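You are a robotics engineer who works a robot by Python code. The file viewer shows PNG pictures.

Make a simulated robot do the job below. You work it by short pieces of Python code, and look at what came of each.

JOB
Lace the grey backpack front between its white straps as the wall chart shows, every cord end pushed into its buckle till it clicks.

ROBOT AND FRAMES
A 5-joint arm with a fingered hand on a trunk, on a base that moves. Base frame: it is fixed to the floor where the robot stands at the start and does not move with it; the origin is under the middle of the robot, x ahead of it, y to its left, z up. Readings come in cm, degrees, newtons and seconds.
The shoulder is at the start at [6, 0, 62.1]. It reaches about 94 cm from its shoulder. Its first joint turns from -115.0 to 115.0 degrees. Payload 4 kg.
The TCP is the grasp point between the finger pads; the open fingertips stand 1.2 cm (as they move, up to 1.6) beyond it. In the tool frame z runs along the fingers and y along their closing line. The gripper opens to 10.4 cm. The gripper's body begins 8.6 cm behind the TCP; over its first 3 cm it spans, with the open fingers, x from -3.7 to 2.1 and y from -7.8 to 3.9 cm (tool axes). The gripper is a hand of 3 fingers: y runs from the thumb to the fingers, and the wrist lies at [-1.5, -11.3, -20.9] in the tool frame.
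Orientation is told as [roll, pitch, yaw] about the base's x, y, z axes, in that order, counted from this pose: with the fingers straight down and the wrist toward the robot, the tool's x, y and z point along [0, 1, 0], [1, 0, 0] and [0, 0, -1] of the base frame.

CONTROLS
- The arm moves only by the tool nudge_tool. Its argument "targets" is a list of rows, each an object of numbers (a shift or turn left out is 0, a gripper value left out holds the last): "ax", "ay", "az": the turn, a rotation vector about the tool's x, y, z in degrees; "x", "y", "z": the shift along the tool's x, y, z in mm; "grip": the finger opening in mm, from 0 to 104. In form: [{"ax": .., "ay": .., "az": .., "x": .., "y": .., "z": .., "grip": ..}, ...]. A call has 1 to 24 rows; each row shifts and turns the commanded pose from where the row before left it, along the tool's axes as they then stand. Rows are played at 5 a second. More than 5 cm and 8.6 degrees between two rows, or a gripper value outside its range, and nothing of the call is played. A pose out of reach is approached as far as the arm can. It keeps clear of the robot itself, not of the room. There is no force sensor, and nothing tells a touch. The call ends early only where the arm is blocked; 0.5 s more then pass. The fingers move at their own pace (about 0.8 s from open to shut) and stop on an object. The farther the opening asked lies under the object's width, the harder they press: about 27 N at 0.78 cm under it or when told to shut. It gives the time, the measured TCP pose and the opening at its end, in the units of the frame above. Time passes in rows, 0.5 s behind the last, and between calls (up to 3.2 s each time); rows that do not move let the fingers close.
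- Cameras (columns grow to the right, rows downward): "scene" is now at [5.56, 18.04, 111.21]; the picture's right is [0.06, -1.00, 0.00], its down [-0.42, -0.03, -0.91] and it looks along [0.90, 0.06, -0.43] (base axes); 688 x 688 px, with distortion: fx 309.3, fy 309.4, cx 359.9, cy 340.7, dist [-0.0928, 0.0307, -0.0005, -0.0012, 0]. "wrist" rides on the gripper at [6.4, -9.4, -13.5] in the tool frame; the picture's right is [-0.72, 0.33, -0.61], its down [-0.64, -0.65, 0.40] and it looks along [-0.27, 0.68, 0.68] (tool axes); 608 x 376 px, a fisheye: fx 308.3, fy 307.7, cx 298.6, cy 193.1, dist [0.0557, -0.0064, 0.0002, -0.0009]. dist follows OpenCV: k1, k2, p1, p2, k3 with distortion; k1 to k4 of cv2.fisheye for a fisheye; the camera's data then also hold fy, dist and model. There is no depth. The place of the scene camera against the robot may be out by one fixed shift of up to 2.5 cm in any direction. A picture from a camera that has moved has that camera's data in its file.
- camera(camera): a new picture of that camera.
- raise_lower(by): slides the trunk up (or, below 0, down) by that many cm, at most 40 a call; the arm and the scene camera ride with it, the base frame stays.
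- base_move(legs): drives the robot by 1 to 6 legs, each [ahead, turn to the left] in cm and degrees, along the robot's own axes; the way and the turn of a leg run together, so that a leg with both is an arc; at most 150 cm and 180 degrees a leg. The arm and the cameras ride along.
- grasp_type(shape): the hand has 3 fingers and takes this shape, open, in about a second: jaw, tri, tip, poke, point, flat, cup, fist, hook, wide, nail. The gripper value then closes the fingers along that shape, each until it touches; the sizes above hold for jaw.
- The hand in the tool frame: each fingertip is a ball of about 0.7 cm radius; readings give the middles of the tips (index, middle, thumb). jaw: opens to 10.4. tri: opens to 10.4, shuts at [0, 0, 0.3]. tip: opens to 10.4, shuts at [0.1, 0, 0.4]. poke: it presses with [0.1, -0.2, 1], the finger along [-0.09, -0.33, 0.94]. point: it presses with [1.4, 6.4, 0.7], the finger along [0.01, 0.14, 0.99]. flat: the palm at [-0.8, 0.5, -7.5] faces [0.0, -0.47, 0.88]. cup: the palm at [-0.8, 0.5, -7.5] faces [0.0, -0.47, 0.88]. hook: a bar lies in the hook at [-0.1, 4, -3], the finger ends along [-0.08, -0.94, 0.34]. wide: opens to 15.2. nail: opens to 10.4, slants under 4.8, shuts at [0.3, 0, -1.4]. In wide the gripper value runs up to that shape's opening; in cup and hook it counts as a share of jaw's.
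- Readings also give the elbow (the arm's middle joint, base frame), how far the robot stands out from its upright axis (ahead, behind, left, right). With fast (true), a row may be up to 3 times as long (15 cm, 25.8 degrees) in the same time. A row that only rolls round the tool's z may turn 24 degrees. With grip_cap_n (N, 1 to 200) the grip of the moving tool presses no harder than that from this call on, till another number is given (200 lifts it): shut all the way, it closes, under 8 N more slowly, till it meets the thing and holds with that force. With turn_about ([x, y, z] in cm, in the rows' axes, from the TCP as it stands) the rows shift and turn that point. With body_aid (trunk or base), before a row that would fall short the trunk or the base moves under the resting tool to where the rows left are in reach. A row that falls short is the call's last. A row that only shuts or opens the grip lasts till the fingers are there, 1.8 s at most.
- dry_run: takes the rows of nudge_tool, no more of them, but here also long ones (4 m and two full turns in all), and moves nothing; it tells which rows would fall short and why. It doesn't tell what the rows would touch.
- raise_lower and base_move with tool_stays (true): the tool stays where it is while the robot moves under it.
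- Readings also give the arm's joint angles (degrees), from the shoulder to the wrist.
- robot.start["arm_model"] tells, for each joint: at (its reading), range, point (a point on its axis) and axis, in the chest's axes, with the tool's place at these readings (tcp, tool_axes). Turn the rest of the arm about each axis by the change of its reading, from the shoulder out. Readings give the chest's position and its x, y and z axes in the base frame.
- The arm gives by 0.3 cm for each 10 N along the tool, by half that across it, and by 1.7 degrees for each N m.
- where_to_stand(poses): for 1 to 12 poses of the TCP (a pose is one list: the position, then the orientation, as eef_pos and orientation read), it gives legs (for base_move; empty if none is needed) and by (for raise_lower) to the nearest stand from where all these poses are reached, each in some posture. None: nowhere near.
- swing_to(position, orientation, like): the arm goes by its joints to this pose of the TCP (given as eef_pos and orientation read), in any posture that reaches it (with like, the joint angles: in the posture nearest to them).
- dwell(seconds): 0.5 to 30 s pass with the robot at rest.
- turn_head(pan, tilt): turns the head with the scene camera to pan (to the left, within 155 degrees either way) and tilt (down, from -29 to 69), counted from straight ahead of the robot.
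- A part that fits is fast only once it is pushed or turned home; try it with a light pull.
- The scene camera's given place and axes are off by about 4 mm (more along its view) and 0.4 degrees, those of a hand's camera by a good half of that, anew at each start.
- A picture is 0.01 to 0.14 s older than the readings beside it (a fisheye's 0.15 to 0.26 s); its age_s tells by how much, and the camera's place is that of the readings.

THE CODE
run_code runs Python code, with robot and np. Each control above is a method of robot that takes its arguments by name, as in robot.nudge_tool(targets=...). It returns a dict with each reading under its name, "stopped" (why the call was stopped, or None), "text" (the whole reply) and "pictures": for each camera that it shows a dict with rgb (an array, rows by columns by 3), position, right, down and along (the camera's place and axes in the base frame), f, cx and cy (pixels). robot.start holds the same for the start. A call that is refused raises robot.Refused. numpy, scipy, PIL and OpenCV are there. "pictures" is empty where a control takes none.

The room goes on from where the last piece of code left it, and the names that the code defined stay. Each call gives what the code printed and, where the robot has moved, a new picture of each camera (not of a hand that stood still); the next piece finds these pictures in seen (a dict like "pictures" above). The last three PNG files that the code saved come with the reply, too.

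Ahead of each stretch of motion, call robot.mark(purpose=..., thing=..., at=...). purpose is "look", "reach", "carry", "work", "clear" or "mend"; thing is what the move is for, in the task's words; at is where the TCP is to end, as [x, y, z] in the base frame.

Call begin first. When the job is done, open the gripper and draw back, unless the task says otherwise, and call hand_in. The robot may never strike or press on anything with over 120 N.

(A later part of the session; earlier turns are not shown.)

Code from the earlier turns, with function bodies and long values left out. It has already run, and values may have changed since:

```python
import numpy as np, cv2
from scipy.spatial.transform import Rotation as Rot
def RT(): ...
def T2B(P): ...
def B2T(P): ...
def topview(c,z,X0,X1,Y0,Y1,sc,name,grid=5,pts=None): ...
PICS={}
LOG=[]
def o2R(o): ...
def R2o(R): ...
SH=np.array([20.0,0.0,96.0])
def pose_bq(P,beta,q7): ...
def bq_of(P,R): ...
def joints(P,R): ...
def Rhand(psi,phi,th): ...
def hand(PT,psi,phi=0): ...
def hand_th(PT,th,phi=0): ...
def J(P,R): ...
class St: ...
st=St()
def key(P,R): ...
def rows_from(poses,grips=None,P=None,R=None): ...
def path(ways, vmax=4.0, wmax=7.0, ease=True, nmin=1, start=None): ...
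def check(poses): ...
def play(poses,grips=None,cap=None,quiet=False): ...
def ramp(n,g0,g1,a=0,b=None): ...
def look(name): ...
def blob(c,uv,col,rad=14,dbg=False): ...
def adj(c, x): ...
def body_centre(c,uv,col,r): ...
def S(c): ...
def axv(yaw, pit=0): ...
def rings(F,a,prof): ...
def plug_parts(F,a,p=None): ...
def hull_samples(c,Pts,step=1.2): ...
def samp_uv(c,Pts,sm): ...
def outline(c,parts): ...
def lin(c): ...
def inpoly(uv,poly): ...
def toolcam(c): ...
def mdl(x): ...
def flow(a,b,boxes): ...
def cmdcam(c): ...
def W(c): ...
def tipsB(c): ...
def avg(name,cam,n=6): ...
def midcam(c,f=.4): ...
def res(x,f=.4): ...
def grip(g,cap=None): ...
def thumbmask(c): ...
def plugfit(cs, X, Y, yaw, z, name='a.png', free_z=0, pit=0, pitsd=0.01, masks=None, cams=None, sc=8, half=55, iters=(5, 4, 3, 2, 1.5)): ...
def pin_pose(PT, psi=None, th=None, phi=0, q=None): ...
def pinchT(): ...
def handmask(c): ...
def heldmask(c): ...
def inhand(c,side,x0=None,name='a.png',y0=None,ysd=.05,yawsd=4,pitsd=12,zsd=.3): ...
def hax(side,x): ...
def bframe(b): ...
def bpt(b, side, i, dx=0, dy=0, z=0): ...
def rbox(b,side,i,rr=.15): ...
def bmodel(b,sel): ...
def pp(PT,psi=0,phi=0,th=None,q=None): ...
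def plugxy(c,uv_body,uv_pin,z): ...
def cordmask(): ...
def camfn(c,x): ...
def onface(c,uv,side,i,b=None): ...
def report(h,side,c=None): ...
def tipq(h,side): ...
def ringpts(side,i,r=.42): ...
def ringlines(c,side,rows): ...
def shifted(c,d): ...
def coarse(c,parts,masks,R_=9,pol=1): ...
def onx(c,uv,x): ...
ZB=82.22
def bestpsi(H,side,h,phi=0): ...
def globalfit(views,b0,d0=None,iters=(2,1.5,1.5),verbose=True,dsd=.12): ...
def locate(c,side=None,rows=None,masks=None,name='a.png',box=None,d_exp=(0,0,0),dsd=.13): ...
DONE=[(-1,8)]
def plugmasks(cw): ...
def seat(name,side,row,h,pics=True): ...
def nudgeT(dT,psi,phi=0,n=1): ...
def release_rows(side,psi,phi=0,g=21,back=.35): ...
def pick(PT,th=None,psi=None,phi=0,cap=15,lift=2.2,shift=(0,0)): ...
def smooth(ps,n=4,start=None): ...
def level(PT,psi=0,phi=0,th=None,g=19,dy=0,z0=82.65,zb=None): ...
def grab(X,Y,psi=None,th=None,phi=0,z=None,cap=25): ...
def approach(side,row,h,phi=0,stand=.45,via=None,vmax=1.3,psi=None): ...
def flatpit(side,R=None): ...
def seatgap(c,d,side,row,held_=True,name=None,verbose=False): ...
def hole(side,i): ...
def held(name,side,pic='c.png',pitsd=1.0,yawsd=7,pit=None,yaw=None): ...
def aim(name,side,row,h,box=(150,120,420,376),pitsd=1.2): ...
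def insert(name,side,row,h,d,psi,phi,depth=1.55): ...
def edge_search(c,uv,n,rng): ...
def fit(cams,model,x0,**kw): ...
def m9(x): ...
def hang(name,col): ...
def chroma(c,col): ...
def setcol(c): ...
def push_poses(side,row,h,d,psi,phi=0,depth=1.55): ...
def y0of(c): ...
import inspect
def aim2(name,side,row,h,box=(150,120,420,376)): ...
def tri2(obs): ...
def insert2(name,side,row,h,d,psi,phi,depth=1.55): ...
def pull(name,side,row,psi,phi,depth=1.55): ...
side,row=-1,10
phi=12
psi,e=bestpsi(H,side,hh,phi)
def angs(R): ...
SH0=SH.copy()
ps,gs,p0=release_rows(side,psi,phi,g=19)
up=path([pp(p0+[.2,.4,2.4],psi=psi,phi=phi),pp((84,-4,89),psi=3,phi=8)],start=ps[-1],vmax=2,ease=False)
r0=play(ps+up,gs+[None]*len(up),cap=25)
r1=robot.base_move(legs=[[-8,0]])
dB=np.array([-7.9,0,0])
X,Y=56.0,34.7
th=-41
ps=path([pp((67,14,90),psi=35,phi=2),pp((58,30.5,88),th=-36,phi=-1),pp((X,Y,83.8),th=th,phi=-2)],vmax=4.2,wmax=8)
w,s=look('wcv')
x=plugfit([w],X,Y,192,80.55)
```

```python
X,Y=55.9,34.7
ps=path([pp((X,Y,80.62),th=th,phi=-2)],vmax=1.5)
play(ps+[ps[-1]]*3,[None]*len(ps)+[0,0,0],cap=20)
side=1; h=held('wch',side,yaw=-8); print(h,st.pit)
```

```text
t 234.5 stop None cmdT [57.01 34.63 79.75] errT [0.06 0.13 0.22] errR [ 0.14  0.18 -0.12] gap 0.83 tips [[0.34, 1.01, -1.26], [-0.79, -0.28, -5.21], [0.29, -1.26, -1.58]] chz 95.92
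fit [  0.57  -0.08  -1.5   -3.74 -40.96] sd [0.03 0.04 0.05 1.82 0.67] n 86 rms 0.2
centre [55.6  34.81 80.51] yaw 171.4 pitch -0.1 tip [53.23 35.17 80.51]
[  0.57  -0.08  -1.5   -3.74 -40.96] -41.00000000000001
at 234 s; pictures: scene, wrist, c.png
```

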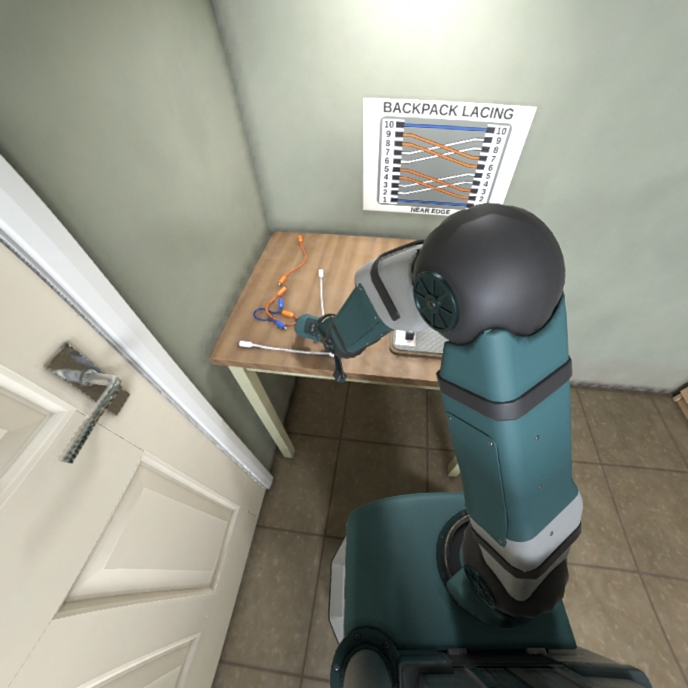

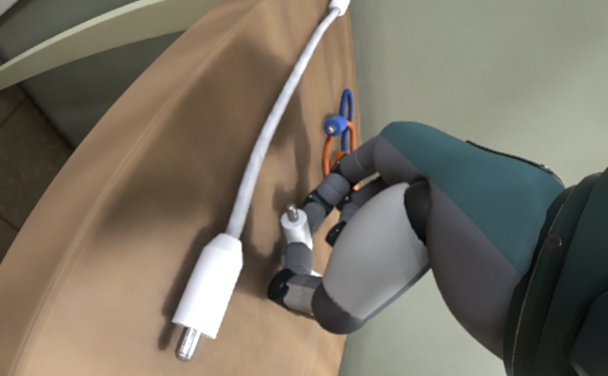

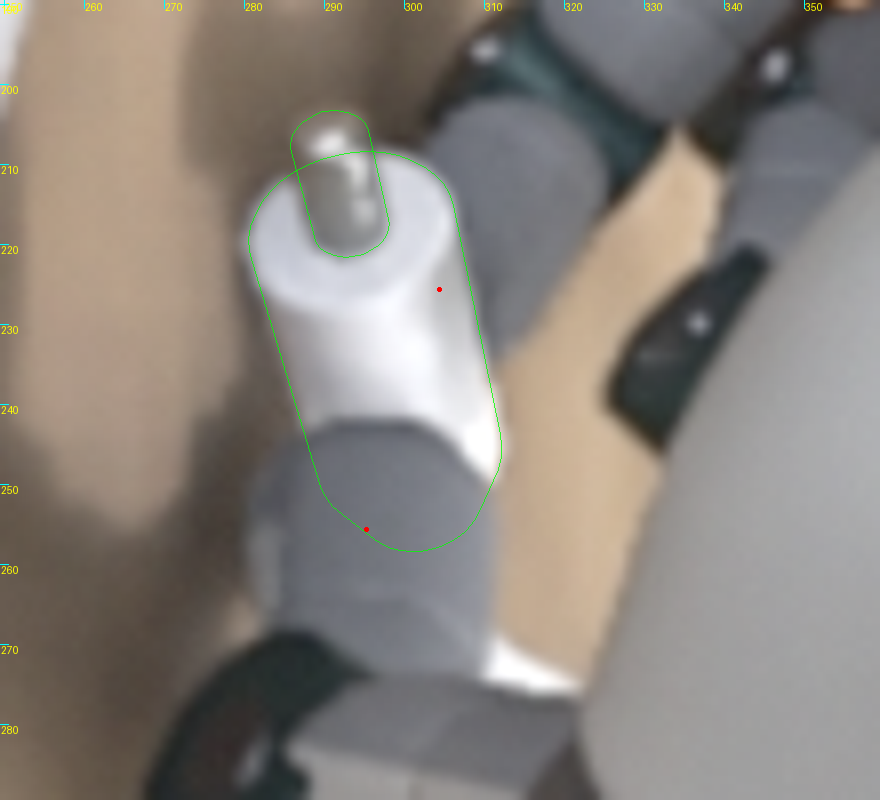

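```python
robot.mark(purpose='carry',thing='white cord for L3 to R5',at=T2B([67.3,-7.5,103.4]).tolist())
A=[pp((56.5,34.5,84),th=-39,phi=-2),pp((62,31.5,97),th=-18),pp((64,25.5,102.8),th=-6)]
B=[pp((64.2,23,104.5),th=-5),pp((64.3,19.8,108.7),th=-5),pp((64.5,11.5,108.7),th=-5),pp((65,6.5,104.9),th=-5)]
C=[pp((66.7,-2,104.8),th=-5),pp((67.3,-7.5,104.8),th=-5)]
ps=path(A,vmax=3.2,ease=False); ps+=path(B,vmax=2.1,start=ps[-1],ease=False); ps+=path(C,vmax=2.2,start=ps[-1],ease=False)
ps=smooth(ps,3); print(len(ps),check(ps))
play(ps)
w,s=look('wcd'); topview(S(s),81.5,48,92,-20,30,16,'t.png')
```

```text
31 True
t 239.9 stop None cmdT [ 65.65   4.17 103.51] errT [ 0.05  0.05 -0.09] errR [ 0.18  0.13 -0.2 ] gap 0.64 tips [[0.29, 0.87, -1.2], [-0.85, -0.18, -5.89], [0.29, -1.41, -1.48]] chz 95.92
t 241.8 stop None cmdT [ 67.39  -7.89 103.45] errT [-0.01  0.06 -0.11] errR [ 0.21  0.09 -0.17] gap 0.62 tips [[0.29, 0.87, -1.2], [-0.85, -0.18, -5.89], [0.29, -1.41, -1.48]] chz 95.92
at 242 s; pictures: scene, wrist, t.png
```

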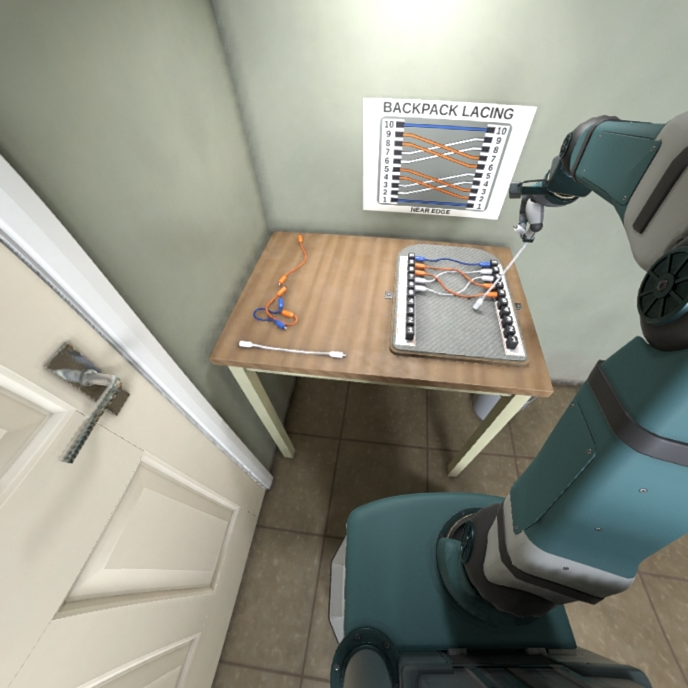

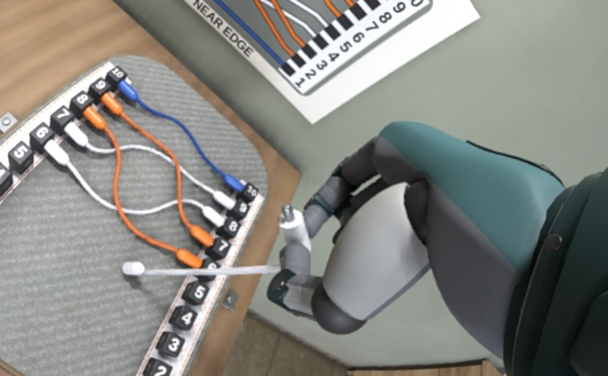

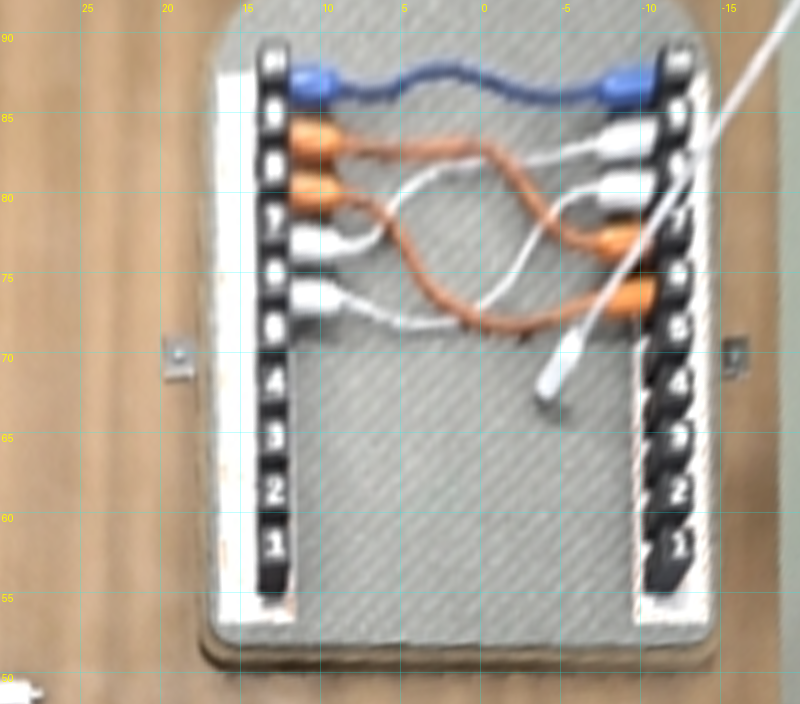

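```python
robot.mark(purpose='carry',thing='white cord for L3 to R5',at=T2B([59,7.9,81]).tolist())
ps=path([pp((67.8,-10.8,104.95),th=-5)],vmax=1.3,ease=False)
ps+=path([pp((67.7,-5,105.3),th=-5),pp((67.5,1,104.0),th=-6),pp((66.5,5.5,100.5),th=-7),pp((62,9,94.5),th=-8),pp((58.7,9.2,88),th=-9),pp((59,7.8,83.2),th=-9)],vmax=2.4,start=ps[-1])
print(len(ps),check(ps)); play(ps)
w,s=look('wcl'); topview(S(s),81.5,48,92,-20,30,16,'t.png'); print(angs(st.R))
```

```text
21 True
t 246.8 stop None cmdT [59.26  7.39 81.88] errT [0.07 0.1  0.04] errR [0.03 0.22 0.13] gap 0.62 tips [[0.29, 0.87, -1.2], [-0.85, -0.18, -5.89], [0.17, -1.24, -1.49]] chz 95.92
(np.float64(-8.999999999999984), np.float64(-2.2291921713305805e-14), np.float64(18.268965668706898))
at 247 s; pictures: scene, wrist, t.png
```

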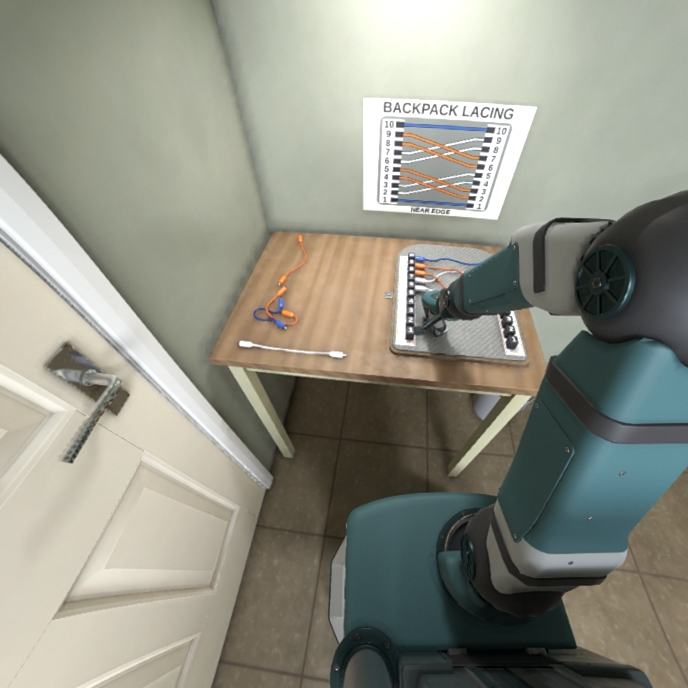

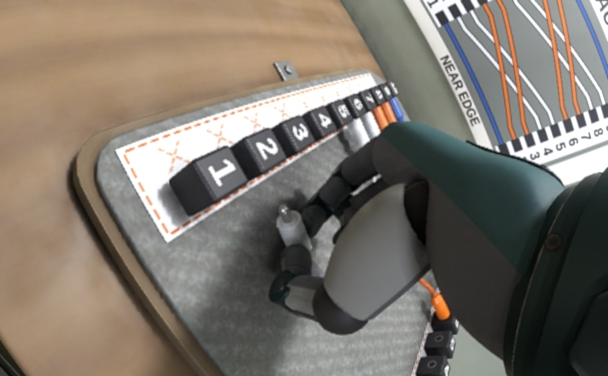

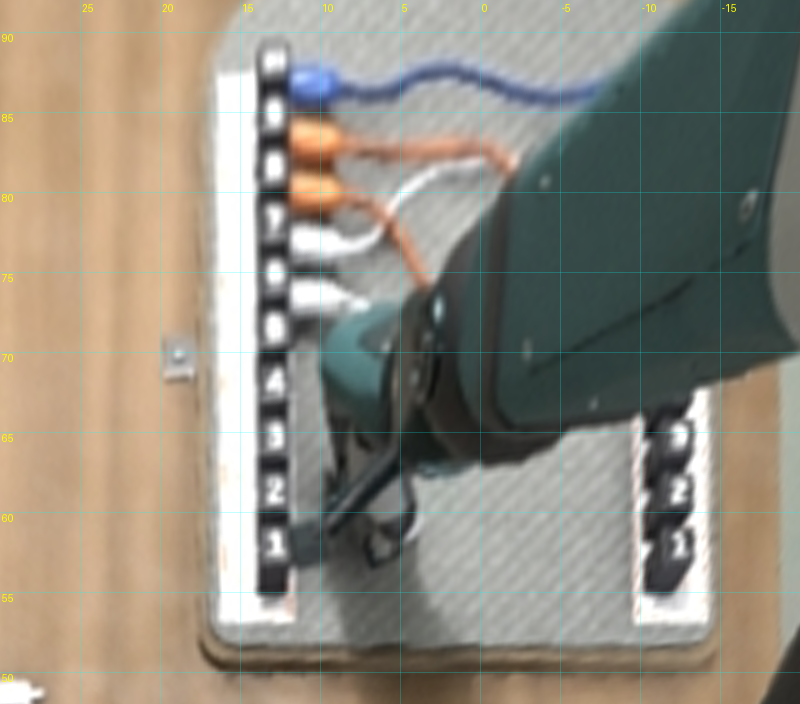

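```python
robot.mark(purpose='carry',thing='white cord, left end laid down',at=T2B([59,8,81]).tolist())
psi=10
ps=[pp((59,7.8,82.9),psi=14),pp((59,7.8,82.65),psi=psi),pp((59,8.0,82.5),psi=psi),pp((59,8.2,82.45),psi=psi),pp((59,8.2,82.6),psi=psi)]
play(ps,[None,None,21,21,21])
robot.mark(purpose='reach',thing='white cord, end for buckle R5',at=T2B([67.3,-5,81]).tolist())
ps=path([pp((59.2,7.8,85),psi=9),pp((63,1,86.8),psi=3,phi=-2),pp((66.3,-4.5,86),psi=-2,phi=-3)],vmax=3)
play(ps,ramp(len(ps),21,24))
w,s=look('r5v'); topview(S(s),81.5,48,92,-20,30,16,'t.png')
```

```text
t 248.4 stop None cmdT [59.17  7.9  81.23] errT [ 0.08 -0.07 -0.04] errR [-0.06 -0.01  0.3 ] gap 2.16 tips [[0.33, 1.75, -1.27], [-0.97, -0.45, -4.99], [0.17, -1.89, -1.47]] chz 95.91
t 250.5 stop None cmdT [66.48 -4.88 84.65] errT [-0.    0.14  0.05] errR [ 0.2  -0.01 -0.09] gap 2.29 tips [[0.31, 1.82, -1.32], [-0.88, -0.37, -4.65], [0.26, -1.92, -1.46]] chz 95.92
at 251 s; pictures: scene, wrist, t.png
```

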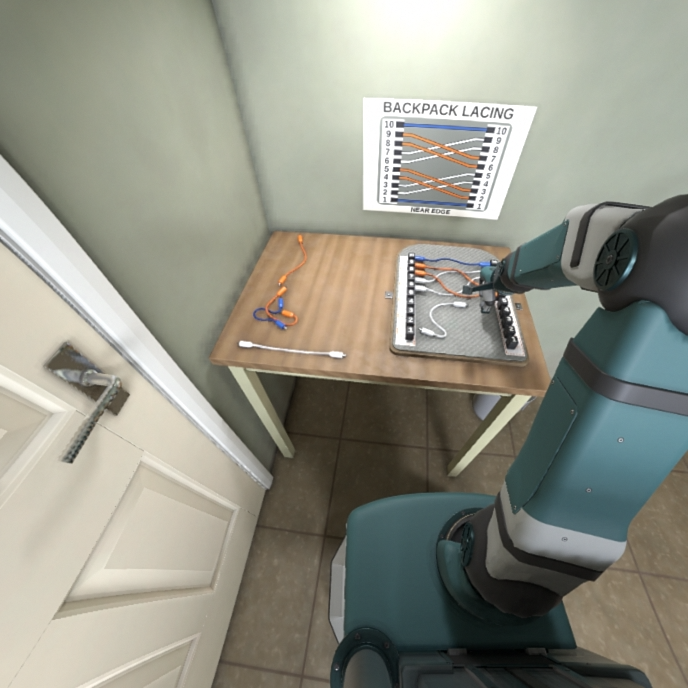

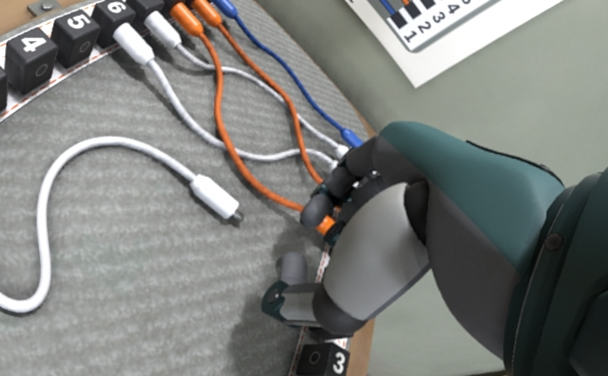

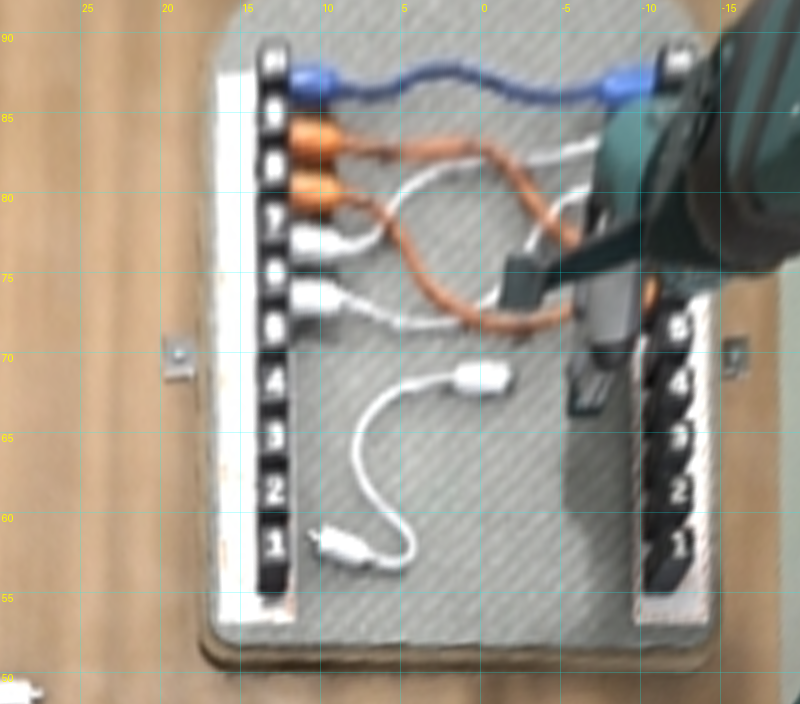

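```python
x=plugfit([w],67.8,0.1,-90,82.17,iters=(8,6,5,4,3,2,1.5)); print(x)
side,row=-1,5; phi=-4
hn=np.array([.15,-.12,-1.25,3,6.])
for pit in (5,7,9):
    hn[4]=pit; ps_,e=bestpsi(hole(-1,5),-1,hn,phi); print(pit,ps_,e, pin_pose(hole(-1,5),psi=ps_,phi=phi,q=tipq(hn,-1))[2])
print([ (p_,round(pin_pose((x[0],x[1],ZB),psi=p_,phi=phi)[2],1)) for p_ in (-3,0,3,6,9)])
```

```text
fit [ 67.78   0.04 -87.85  82.17   0.  ] sd [0.01 0.01 0.48 0.   0.01] n 129 rms 0.26
[ 67.78   0.04 -87.85  82.17   0.  ]
5 -3.4497515712177207 1.0596185073578264 -5.621658617984799
7 -2.505416212039326 0.5555967136590418 -6.368570417310941
9 -1.5363967593505907 2.1651476895796016 -7.1400958719094865
[(-3, -0.2), (0, -2.5), (3, -4.8), (6, -7.2), (9, -9.6)]
at 251 s; pictures: a.png
```

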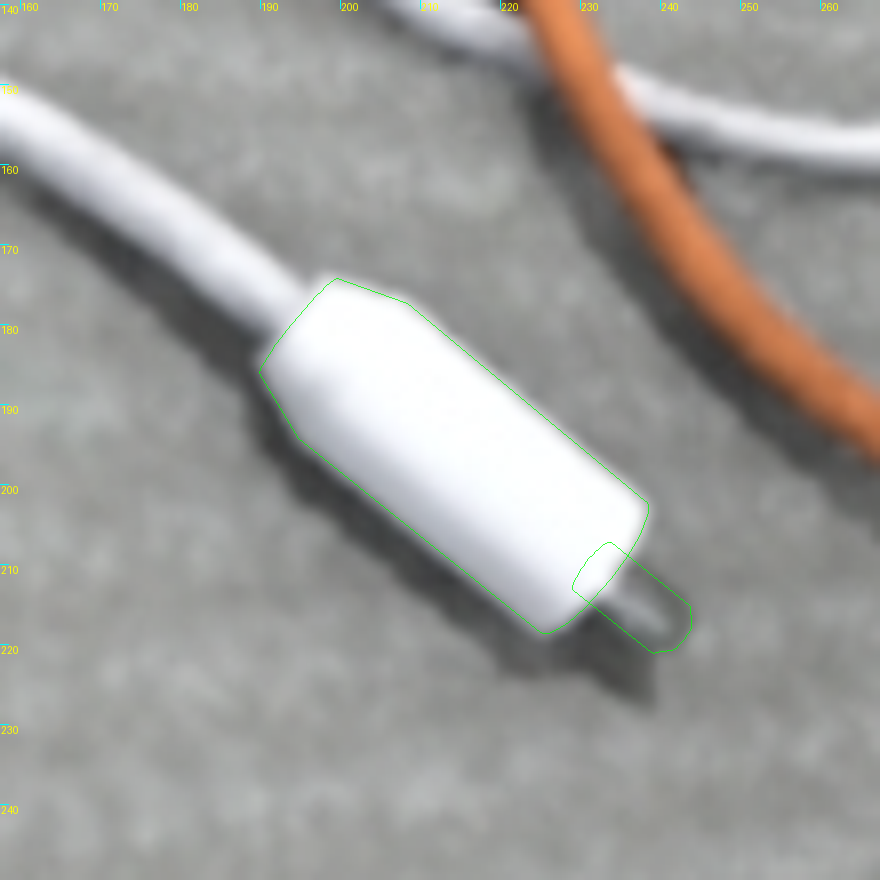

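```python
def take(name,X,Y,psi,phi,side,via=None,z=None,g=None,vmax=1.8,cap=25,th=None):
    z=ZB+.02 if z is None else z
    ways=[pp(v,psi=psi,th=th,phi=phi) for v in (via or [])]+[pp((X,Y,z),psi=psi,th=th,phi=phi)]
    ps=path(ways,vmax=vmax)
    play(ps+[ps[-1]]*3,[g]+[None]*(len(ps)-1)+[0,0,0],cap=cap)
    h=held(name,side); print(h,st.pit); return h
X,Y=67.8,0.25; psi=4
robot.mark(purpose='reach',thing='white cord, end for buckle R5',at=T2B([X,Y,80.9]).tolist())
h=take('r5h',X,Y,psi,phi,side,via=[(X,Y-.3,84.3)],g=22)
H=hole(side,row); hh=h.copy(); hh[3]=3
robot.mark(purpose='carry',thing='white cord, end for buckle R5',at=T2B(H+[0,2.8,-1.3]).tolist())
psi=approach(side,row,hh,phi,stand=.5,via=[H+[-.7,6.3,0],H+[-.4,2.2,.2]],vmax=1.8)
h,d,h2=aim2('r5b',side,row,h)
```

```text
t 254.2 stop None cmdT [68.04 -0.12 80.9 ] errT [0.13 0.2  0.18] errR [ 0.15 -0.29  0.21] gap 0.61 tips [[0.36, 0.87, -1.42], [-0.88, -0.28, -5.73], [0.21, -1.2, -1.63]] chz 95.92
fit [ 0.17 -0.1  -1.37  0.82  5.63] sd [0.03 0.04 0.05 0.91 0.88] n 87 rms 0.21
centre [67.83  0.16 82.24] yaw -85.2 pitch -0.1 tip [68.03 -2.24 82.24]
[ 0.17 -0.1  -1.37  0.82  5.63] 5.431805364259776
psi -3.2 misalign 0.6
t 256.0 stop None cmdT [68.75 -7.4  81.82] errT [-0.16  0.2   0.1 ] errR [ 0.07 -0.2   0.08] gap 0.56 tips [[0.28, 0.84, -1.41], [-0.89, -0.23, -5.86], [0.21, -1.2, -1.63]] chz 95.92
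fit [ 0.15 -0.12 -1.32  1.88  4.24] sd [0.03 0.04 0.05 1.   1.05] n 85 rms 0.28
offset [-0.07  0.32 -0.17] sd [0.02 0.05 0.05] n 123 rms 0.26
tip-hole [-0.13  0.8  -0.06] yaw err -1.4 pitch 1.4
fit [ 0.19 -0.18 -1.4   3.01  5.64] sd [0.07 0.11 0.14 2.24 2.83] n 86 rms 0.28
free-fit tip minus fit tip [-0.02  0.05  0.01]
at 256 s; pictures: scene, wrist, c.png, b.png, a.png
```

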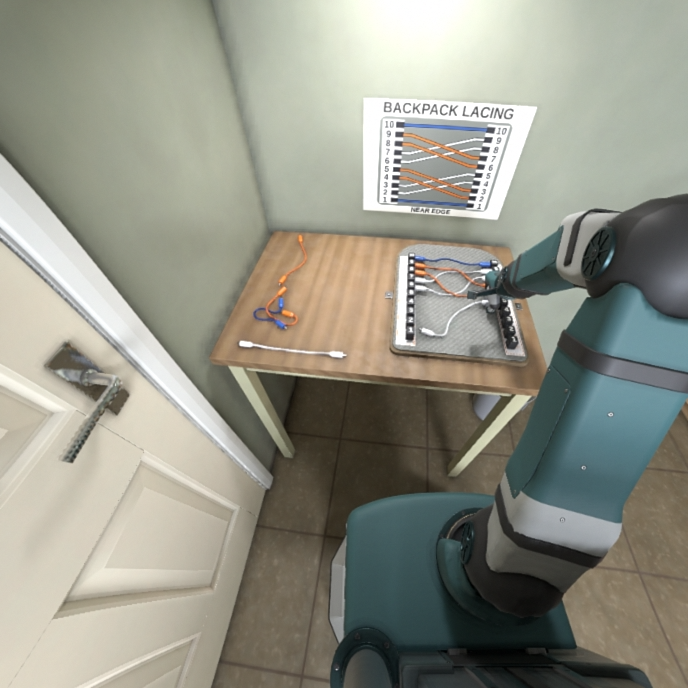

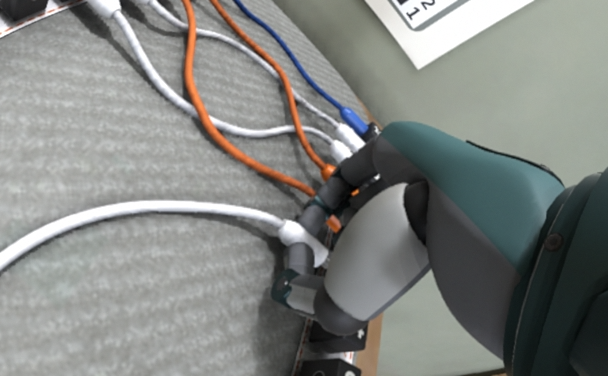

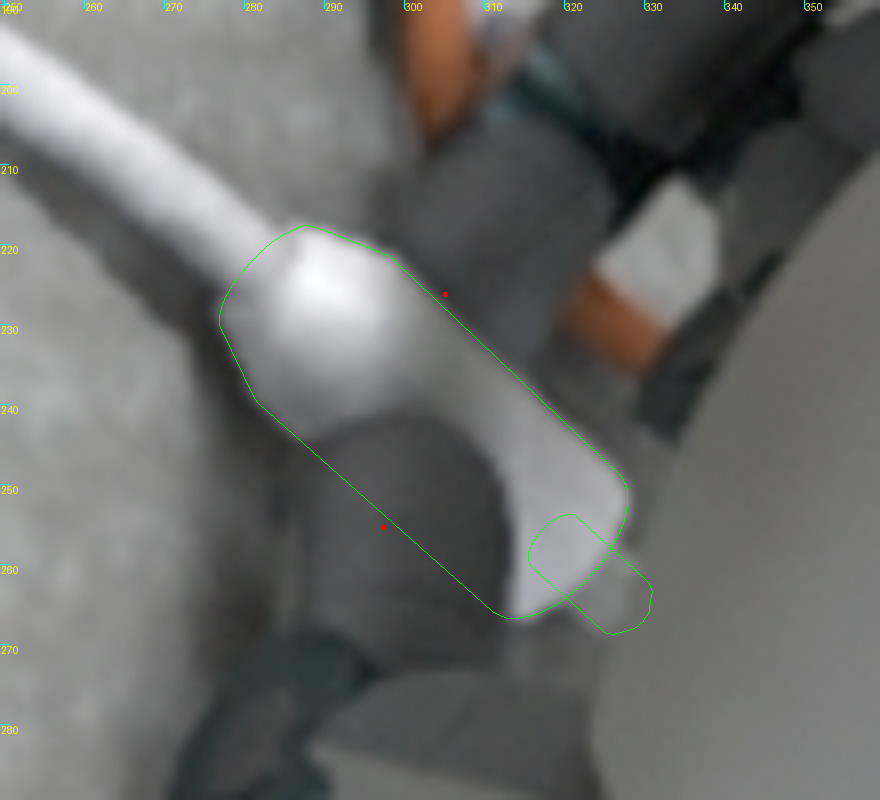

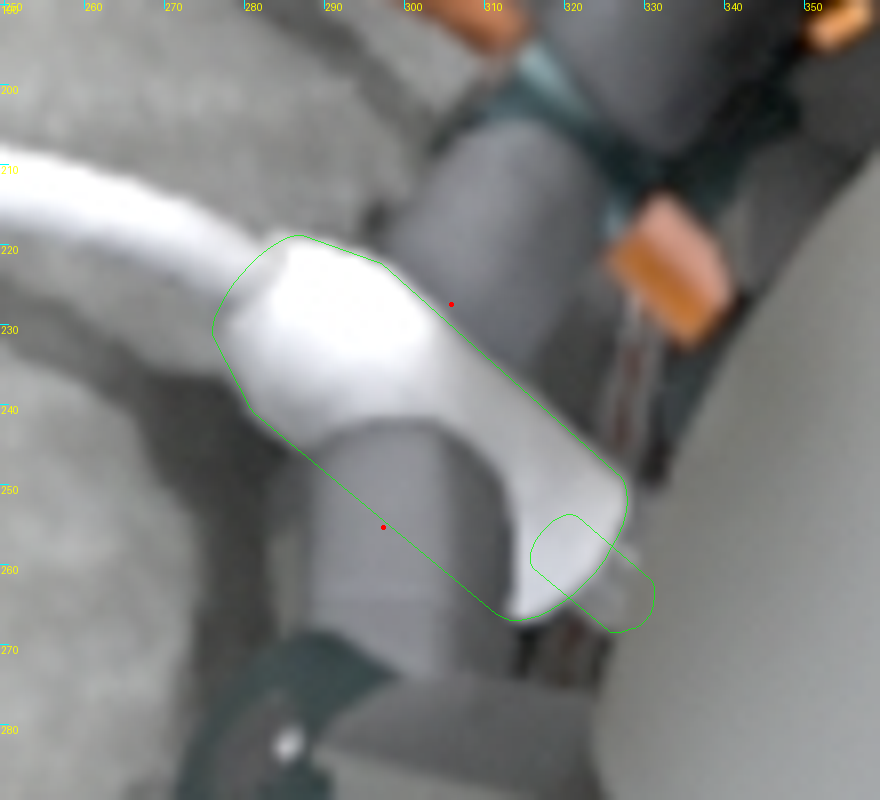

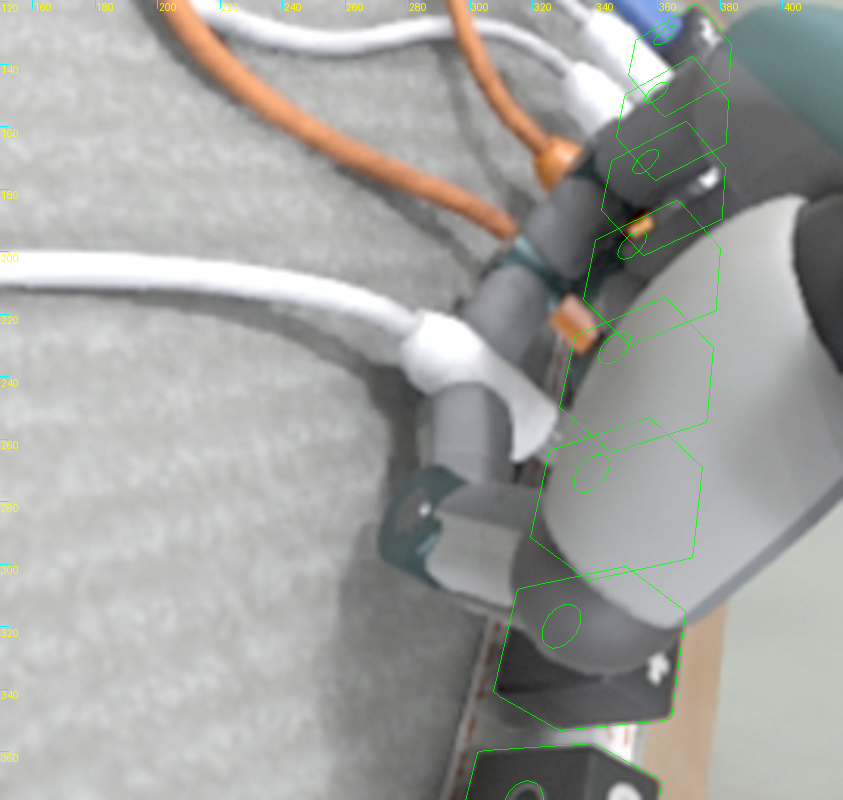

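```python
h=(h+h2)/2
robot.mark(purpose='work',thing='white cord end into buckle R5',at=T2B(H+[0,1.5,-1.3]).tolist())
ok=insert('r5i',side,row,h,d,psi,phi,depth=1.6); print(ok)
```

```text
t 257.8 stop None cmdT [68.86 -9.54 81.86] errT [-0.2   0.62  0.13] errR [-0.24 -0.49  0.66] gap 0.51 tips [[0.51, 0.8, -1.26], [-0.89, -0.23, -5.86], [0.21, -1.2, -1.63]] chz 95.96
offset [-0.    0.29  0.01] sd [0.03 0.06 0.07] n 159 rms 0.20
pushed: gap [-0.03  0.04  0.05]
t 259.1 stop None cmdT [68.86 -8.42 81.85] errT [-0.09 -0.08  0.23] errR [ 0.02 -0.4  -0.12] gap 0.46 tips [[0.31, 0.81, -1.26], [-0.89, -0.23, -5.86], [0.12, -1.27, -1.48]] chz 95.96
offset [-0.13 -0.22 -0.04] sd [0.02 0.04 0.04] n 154 rms 0.22
pulled: gap [ 0.04 -0.11 -0.11] hand held back by 0.22
True
at 259 s; pictures: scene, wrist, a.png, b.png
```

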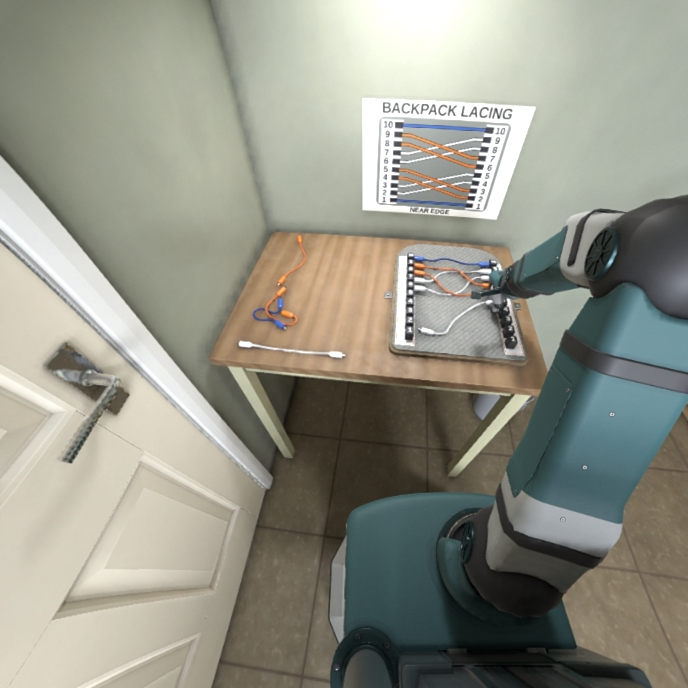

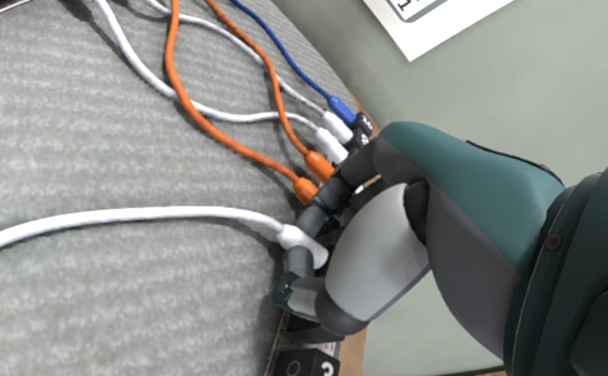

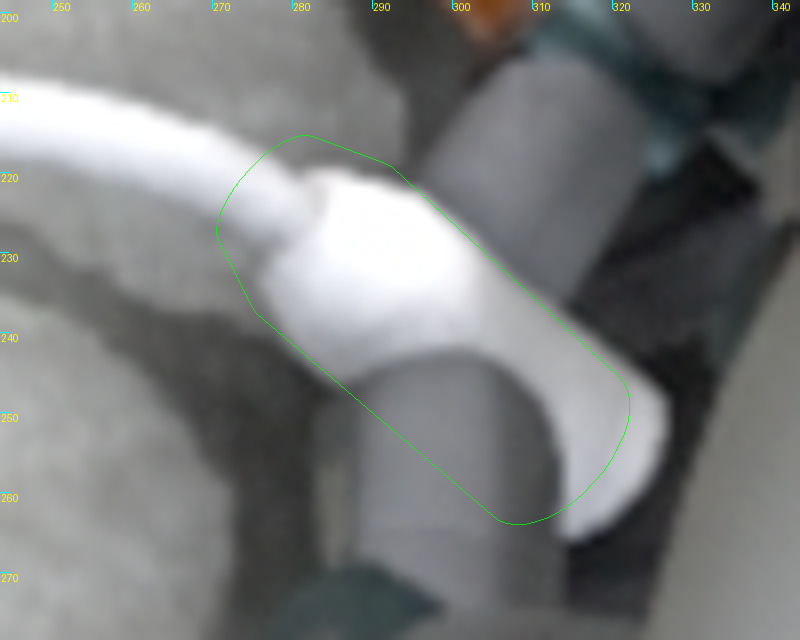

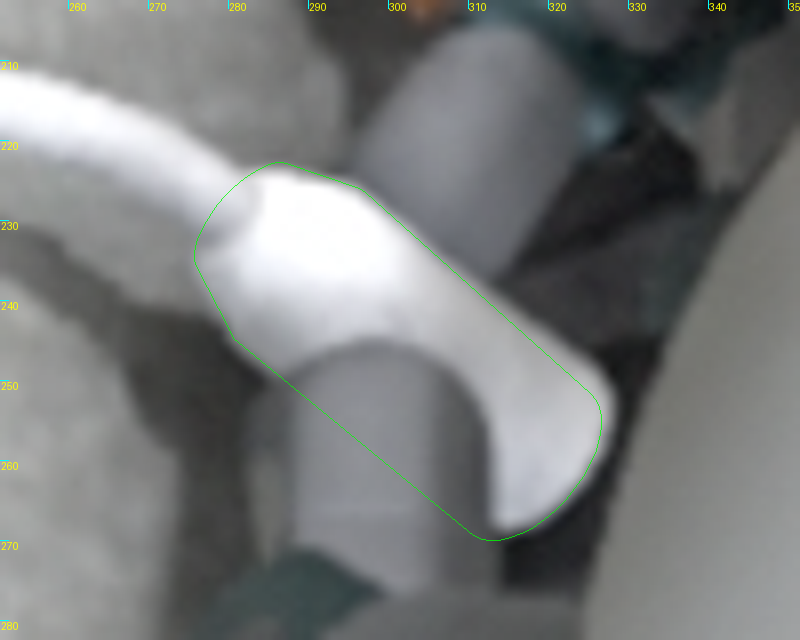

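```python
DONE.append((-1,5))
s=PICS['sr5ib']; x=plugfit([s],49.3,29.7,-91,80.55,name=None); xl=plugfit([s],57.4,8.7,80,82.17,name=None)
robot.mark(purpose='clear',thing='white cord end in buckle R5',at=T2B([68.5,-7.8,84.5]).tolist())
ps,gs,p0=release_rows(side,psi,phi,g=19)
up=path([pp(p0+[-.2,.5,2.0],psi=psi,phi=phi)],start=ps[-1],vmax=1.2,ease=False)
play(ps+up,gs+[None]*len(up),cap=25)
X,Y=x[:2]; th=-1; phi=0
robot.mark(purpose='reach',thing='white cord for L2 to R4',at=T2B([X,Y,79.3]).tolist())
ps=path([pp((64,1,88),psi=3,phi=-2),pp((53,22,88),th=-1),pp((X,Y,83.6),th=th)],vmax=4.2,wmax=8); print(len(ps))
play(ps,ramp(len(ps),19,32))
w,s=look('wav'); x=plugfit([w],X,Y,-91,80.55); print(x,angs(st.R)); topview(S(s),81.5,44,92,-20,30,16,'t.png')
```

```text
fit [ 49.34  29.83 -90.61  80.55   0.  ] sd [0.05 0.08 2.67 0.   0.01] n 35 rms 0.14
fit [57.56  8.62 77.16 82.17 -0.  ] sd [0.08 0.08 3.53 0.   0.01] n 35 rms 0.33
t 260.6 stop None cmdT [68.66 -8.27 83.85] errT [-0.03 -0.02 -0.08] errR [ 0.05 -0.1  -0.02] gap 2.27 tips [[0.2, 1.78, -1.42], [-0.93, -0.44, -4.8], [0.2, -1.75, -1.56]] chz 96.11
12
t 263.5 stop None cmdT [49.6  29.67 82.22] errT [ 0.12  0.04 -0.07] errR [ 0.2  -0.1  -0.25] gap 3.09 tips [[0.22, 2.31, -1.31], [-0.85, -0.48, -4.71], [0.23, -2.42, -1.48]] chz 96.12
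fit [ 49.25  29.83 -91.18  80.55  -0.  ] sd [0.01 0.01 0.62 0.   0.01] n 89 rms 0.2
[ 49.25  29.83 -91.18  80.55  -0.  ] (np.float64(-0.9999999999999821), np.float64(2.8359009361399486e-15), np.float64(36.553652528368914))
at 264 s; pictures: scene, wrist, a.png, t.png
```

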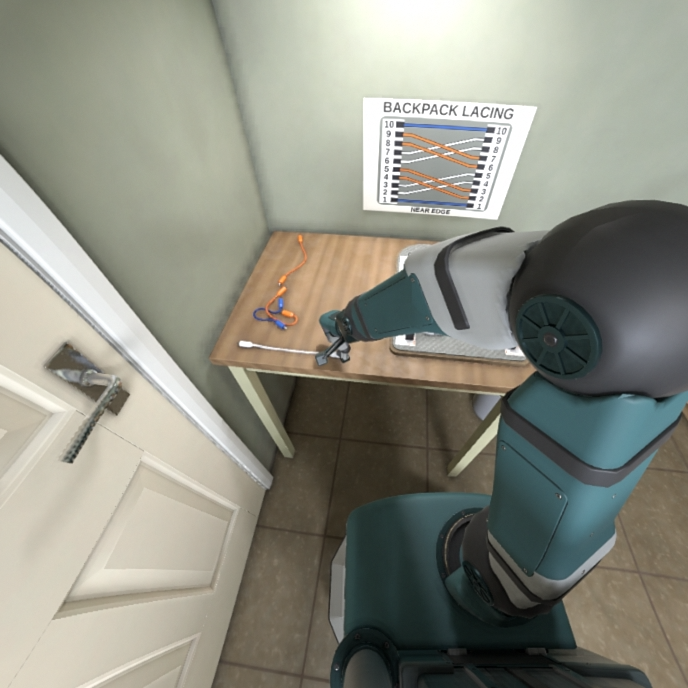

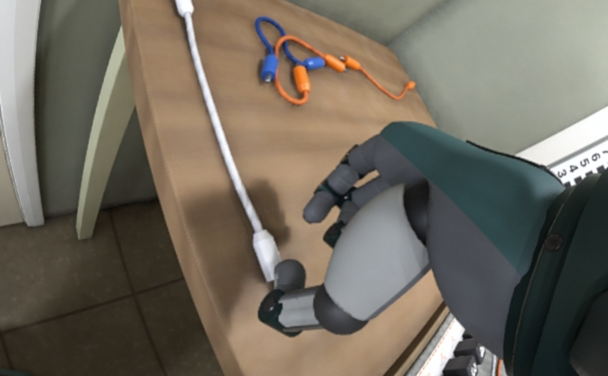

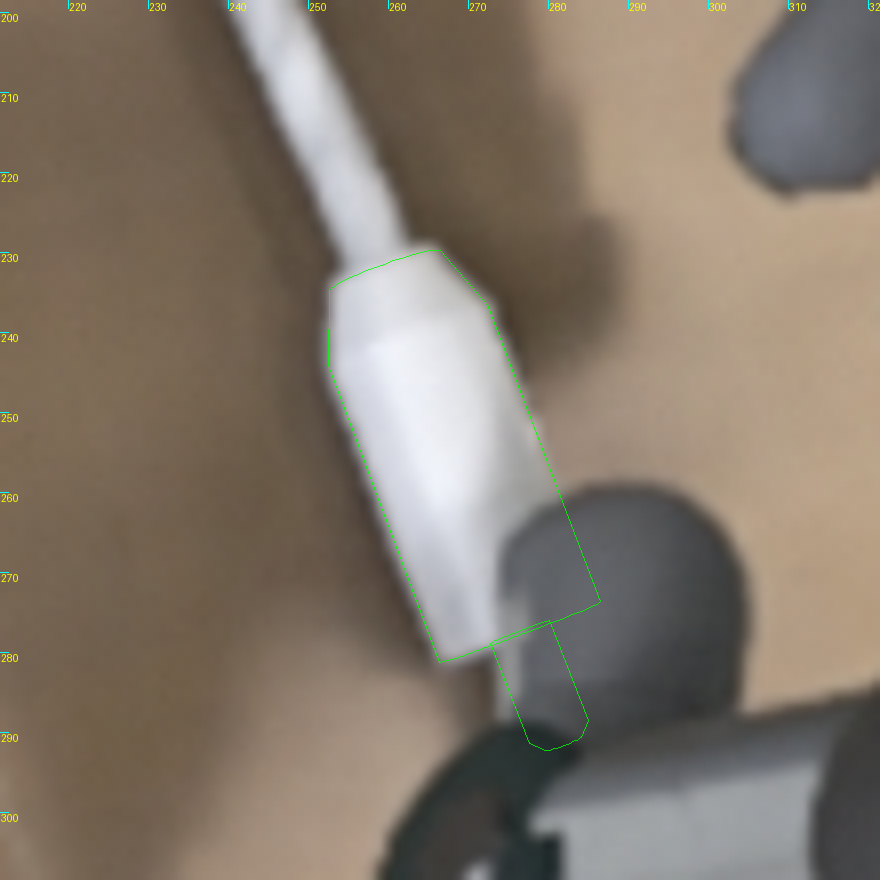

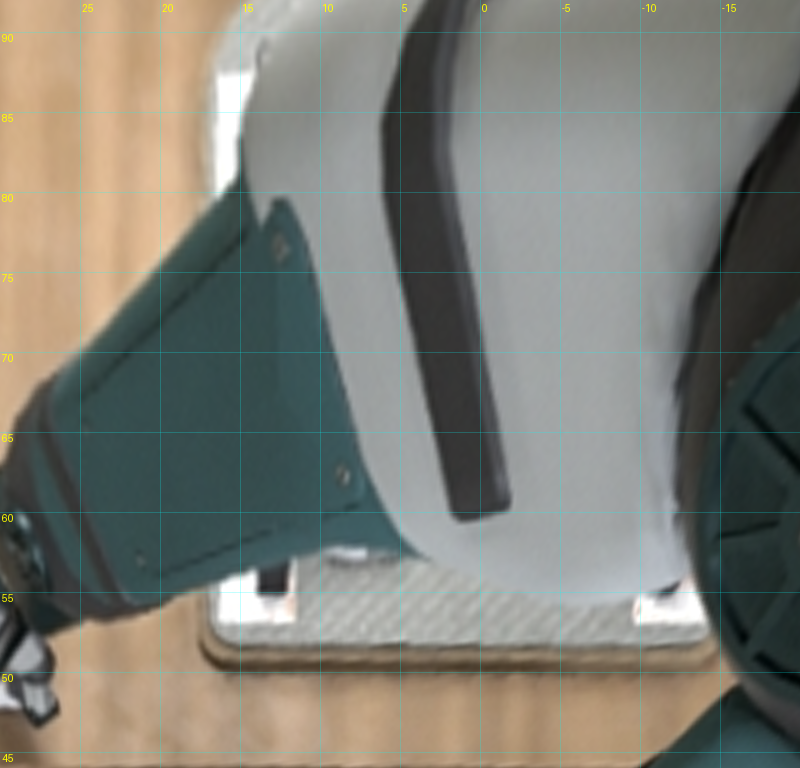

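```python
side,row=-1,4
h=take('wah',49.25,29.78,None,0,side,z=80.58,th=th,vmax=1.5,cap=20)
```

```text
t 265.9 stop None cmdT [49.52 29.62 79.2 ] errT [0.07 0.27 0.1 ] errR [ 0.34 -0.12 -0.27] gap 1.1 tips [[0.19, 1.11, -1.43], [-0.85, -0.48, -4.71], [0.24, -1.5, -1.45]] chz 96.12
fit [ 0.16 -0.12 -1.59  1.61  0.92] sd [0.03 0.04 0.05 1.   0.96] n 92 rms 0.42
centre [49.31 29.71 80.79] yaw -51.8 pitch 0.1 tip [50.8  27.82 80.8 ]
[ 0.16 -0.12 -1.59  1.61  0.92] 0.9999999999999929
at 266 s; pictures: scene, wrist, c.png
```

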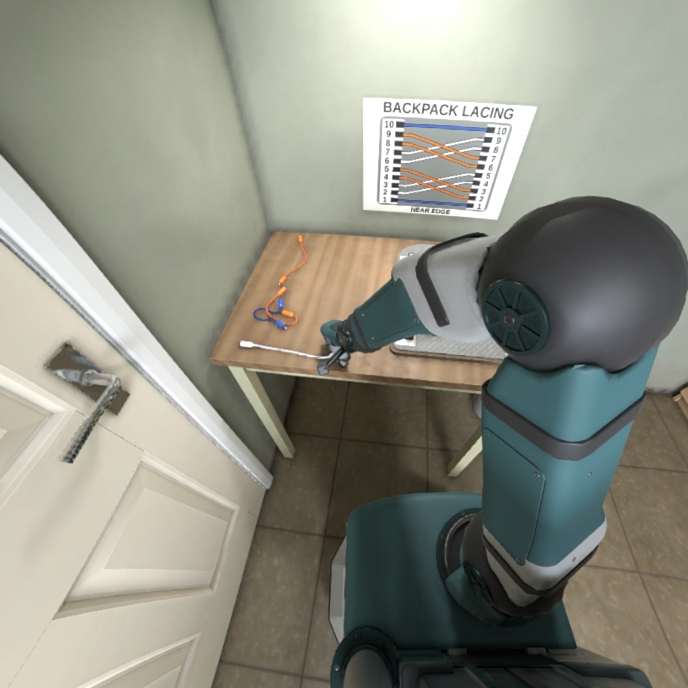

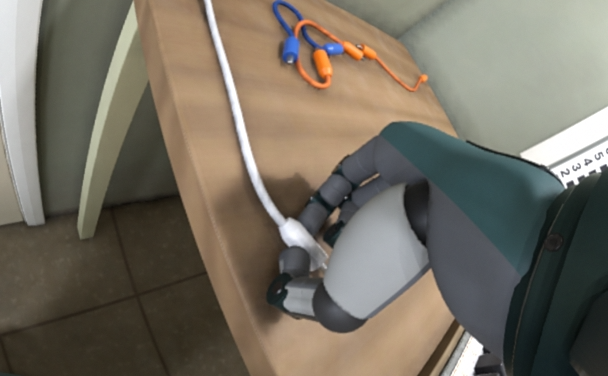

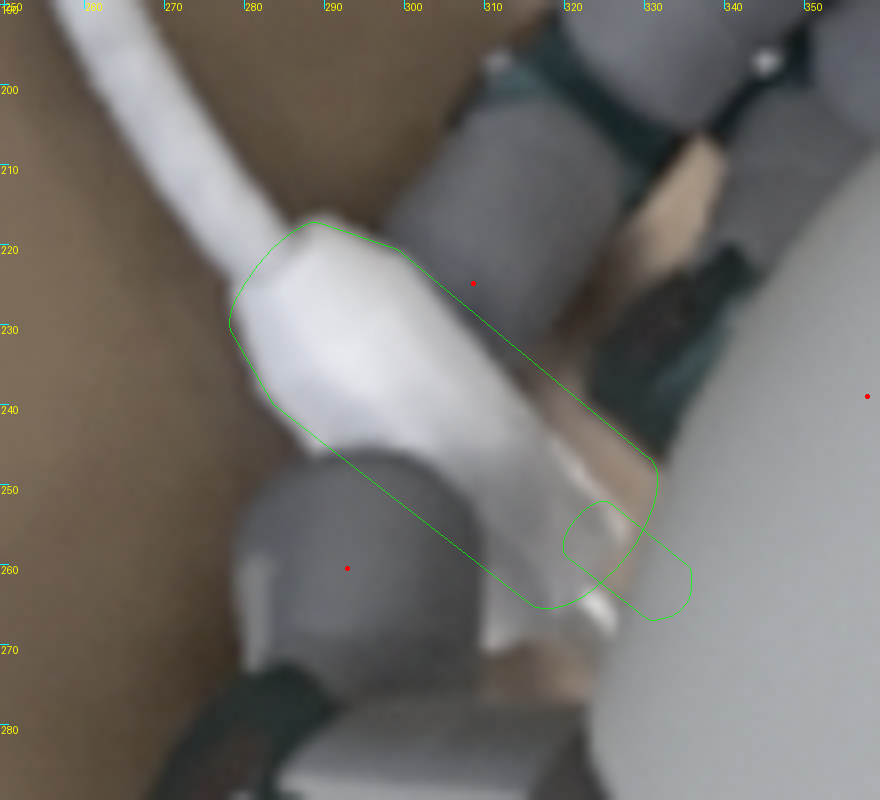

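```python
w,_=look('wah2'); h=inhand(w,side,[.2,-.1,-1.35,-3,1],name='c.png',pitsd=1,yawsd=7,zsd=1,y0=-.1); print(h)
robot.mark(purpose='carry',thing='white cord, end for buckle R4',at=T2B([54.6,2,102.7]).tolist())
A=[pp((49.8,28.8,84.5),th=-1),pp((50.8,21,97),th=-2),pp((51,12.5,102.2),th=-2)]
B=[pp((51,8,102.7),th=-2),pp((51.5,6.3,104.9),th=-2),pp((54.6,4.3,104.9),th=-2),pp((54.7,2.8,103.9),th=-2)]
ps=path(A,vmax=3.2,ease=False); ps+=path(B,vmax=1.25,start=ps[-1],ease=False)
ps=smooth(ps,4); print(len(ps),check(ps))
assert len(ps)<=24 and abs(h[0]-.2)<.4
play(ps)
w,s=look('wad'); topview(S(s),81.5,44,92,-20,30,16,'t.png')
```

```text
fit [ 0.16 -0.06 -1.5  12.75  1.31] sd [0.03 0.04 0.05 0.78 0.93] n 93 rms 0.36
[ 0.16 -0.06 -1.5  12.75  1.31]
24 True
t 272.0 stop None cmdT [ 54.83   2.5  102.53] errT [ 0.12 -0.02 -0.12] errR [-0.    0.1   0.03] gap 0.67 tips [[0.24, 0.93, -1.45], [-0.9, -0.26, -5.86], [0.33, -1.15, -1.6]] chz 96.12
at 272 s; pictures: scene, wrist, c.png, t.png
```

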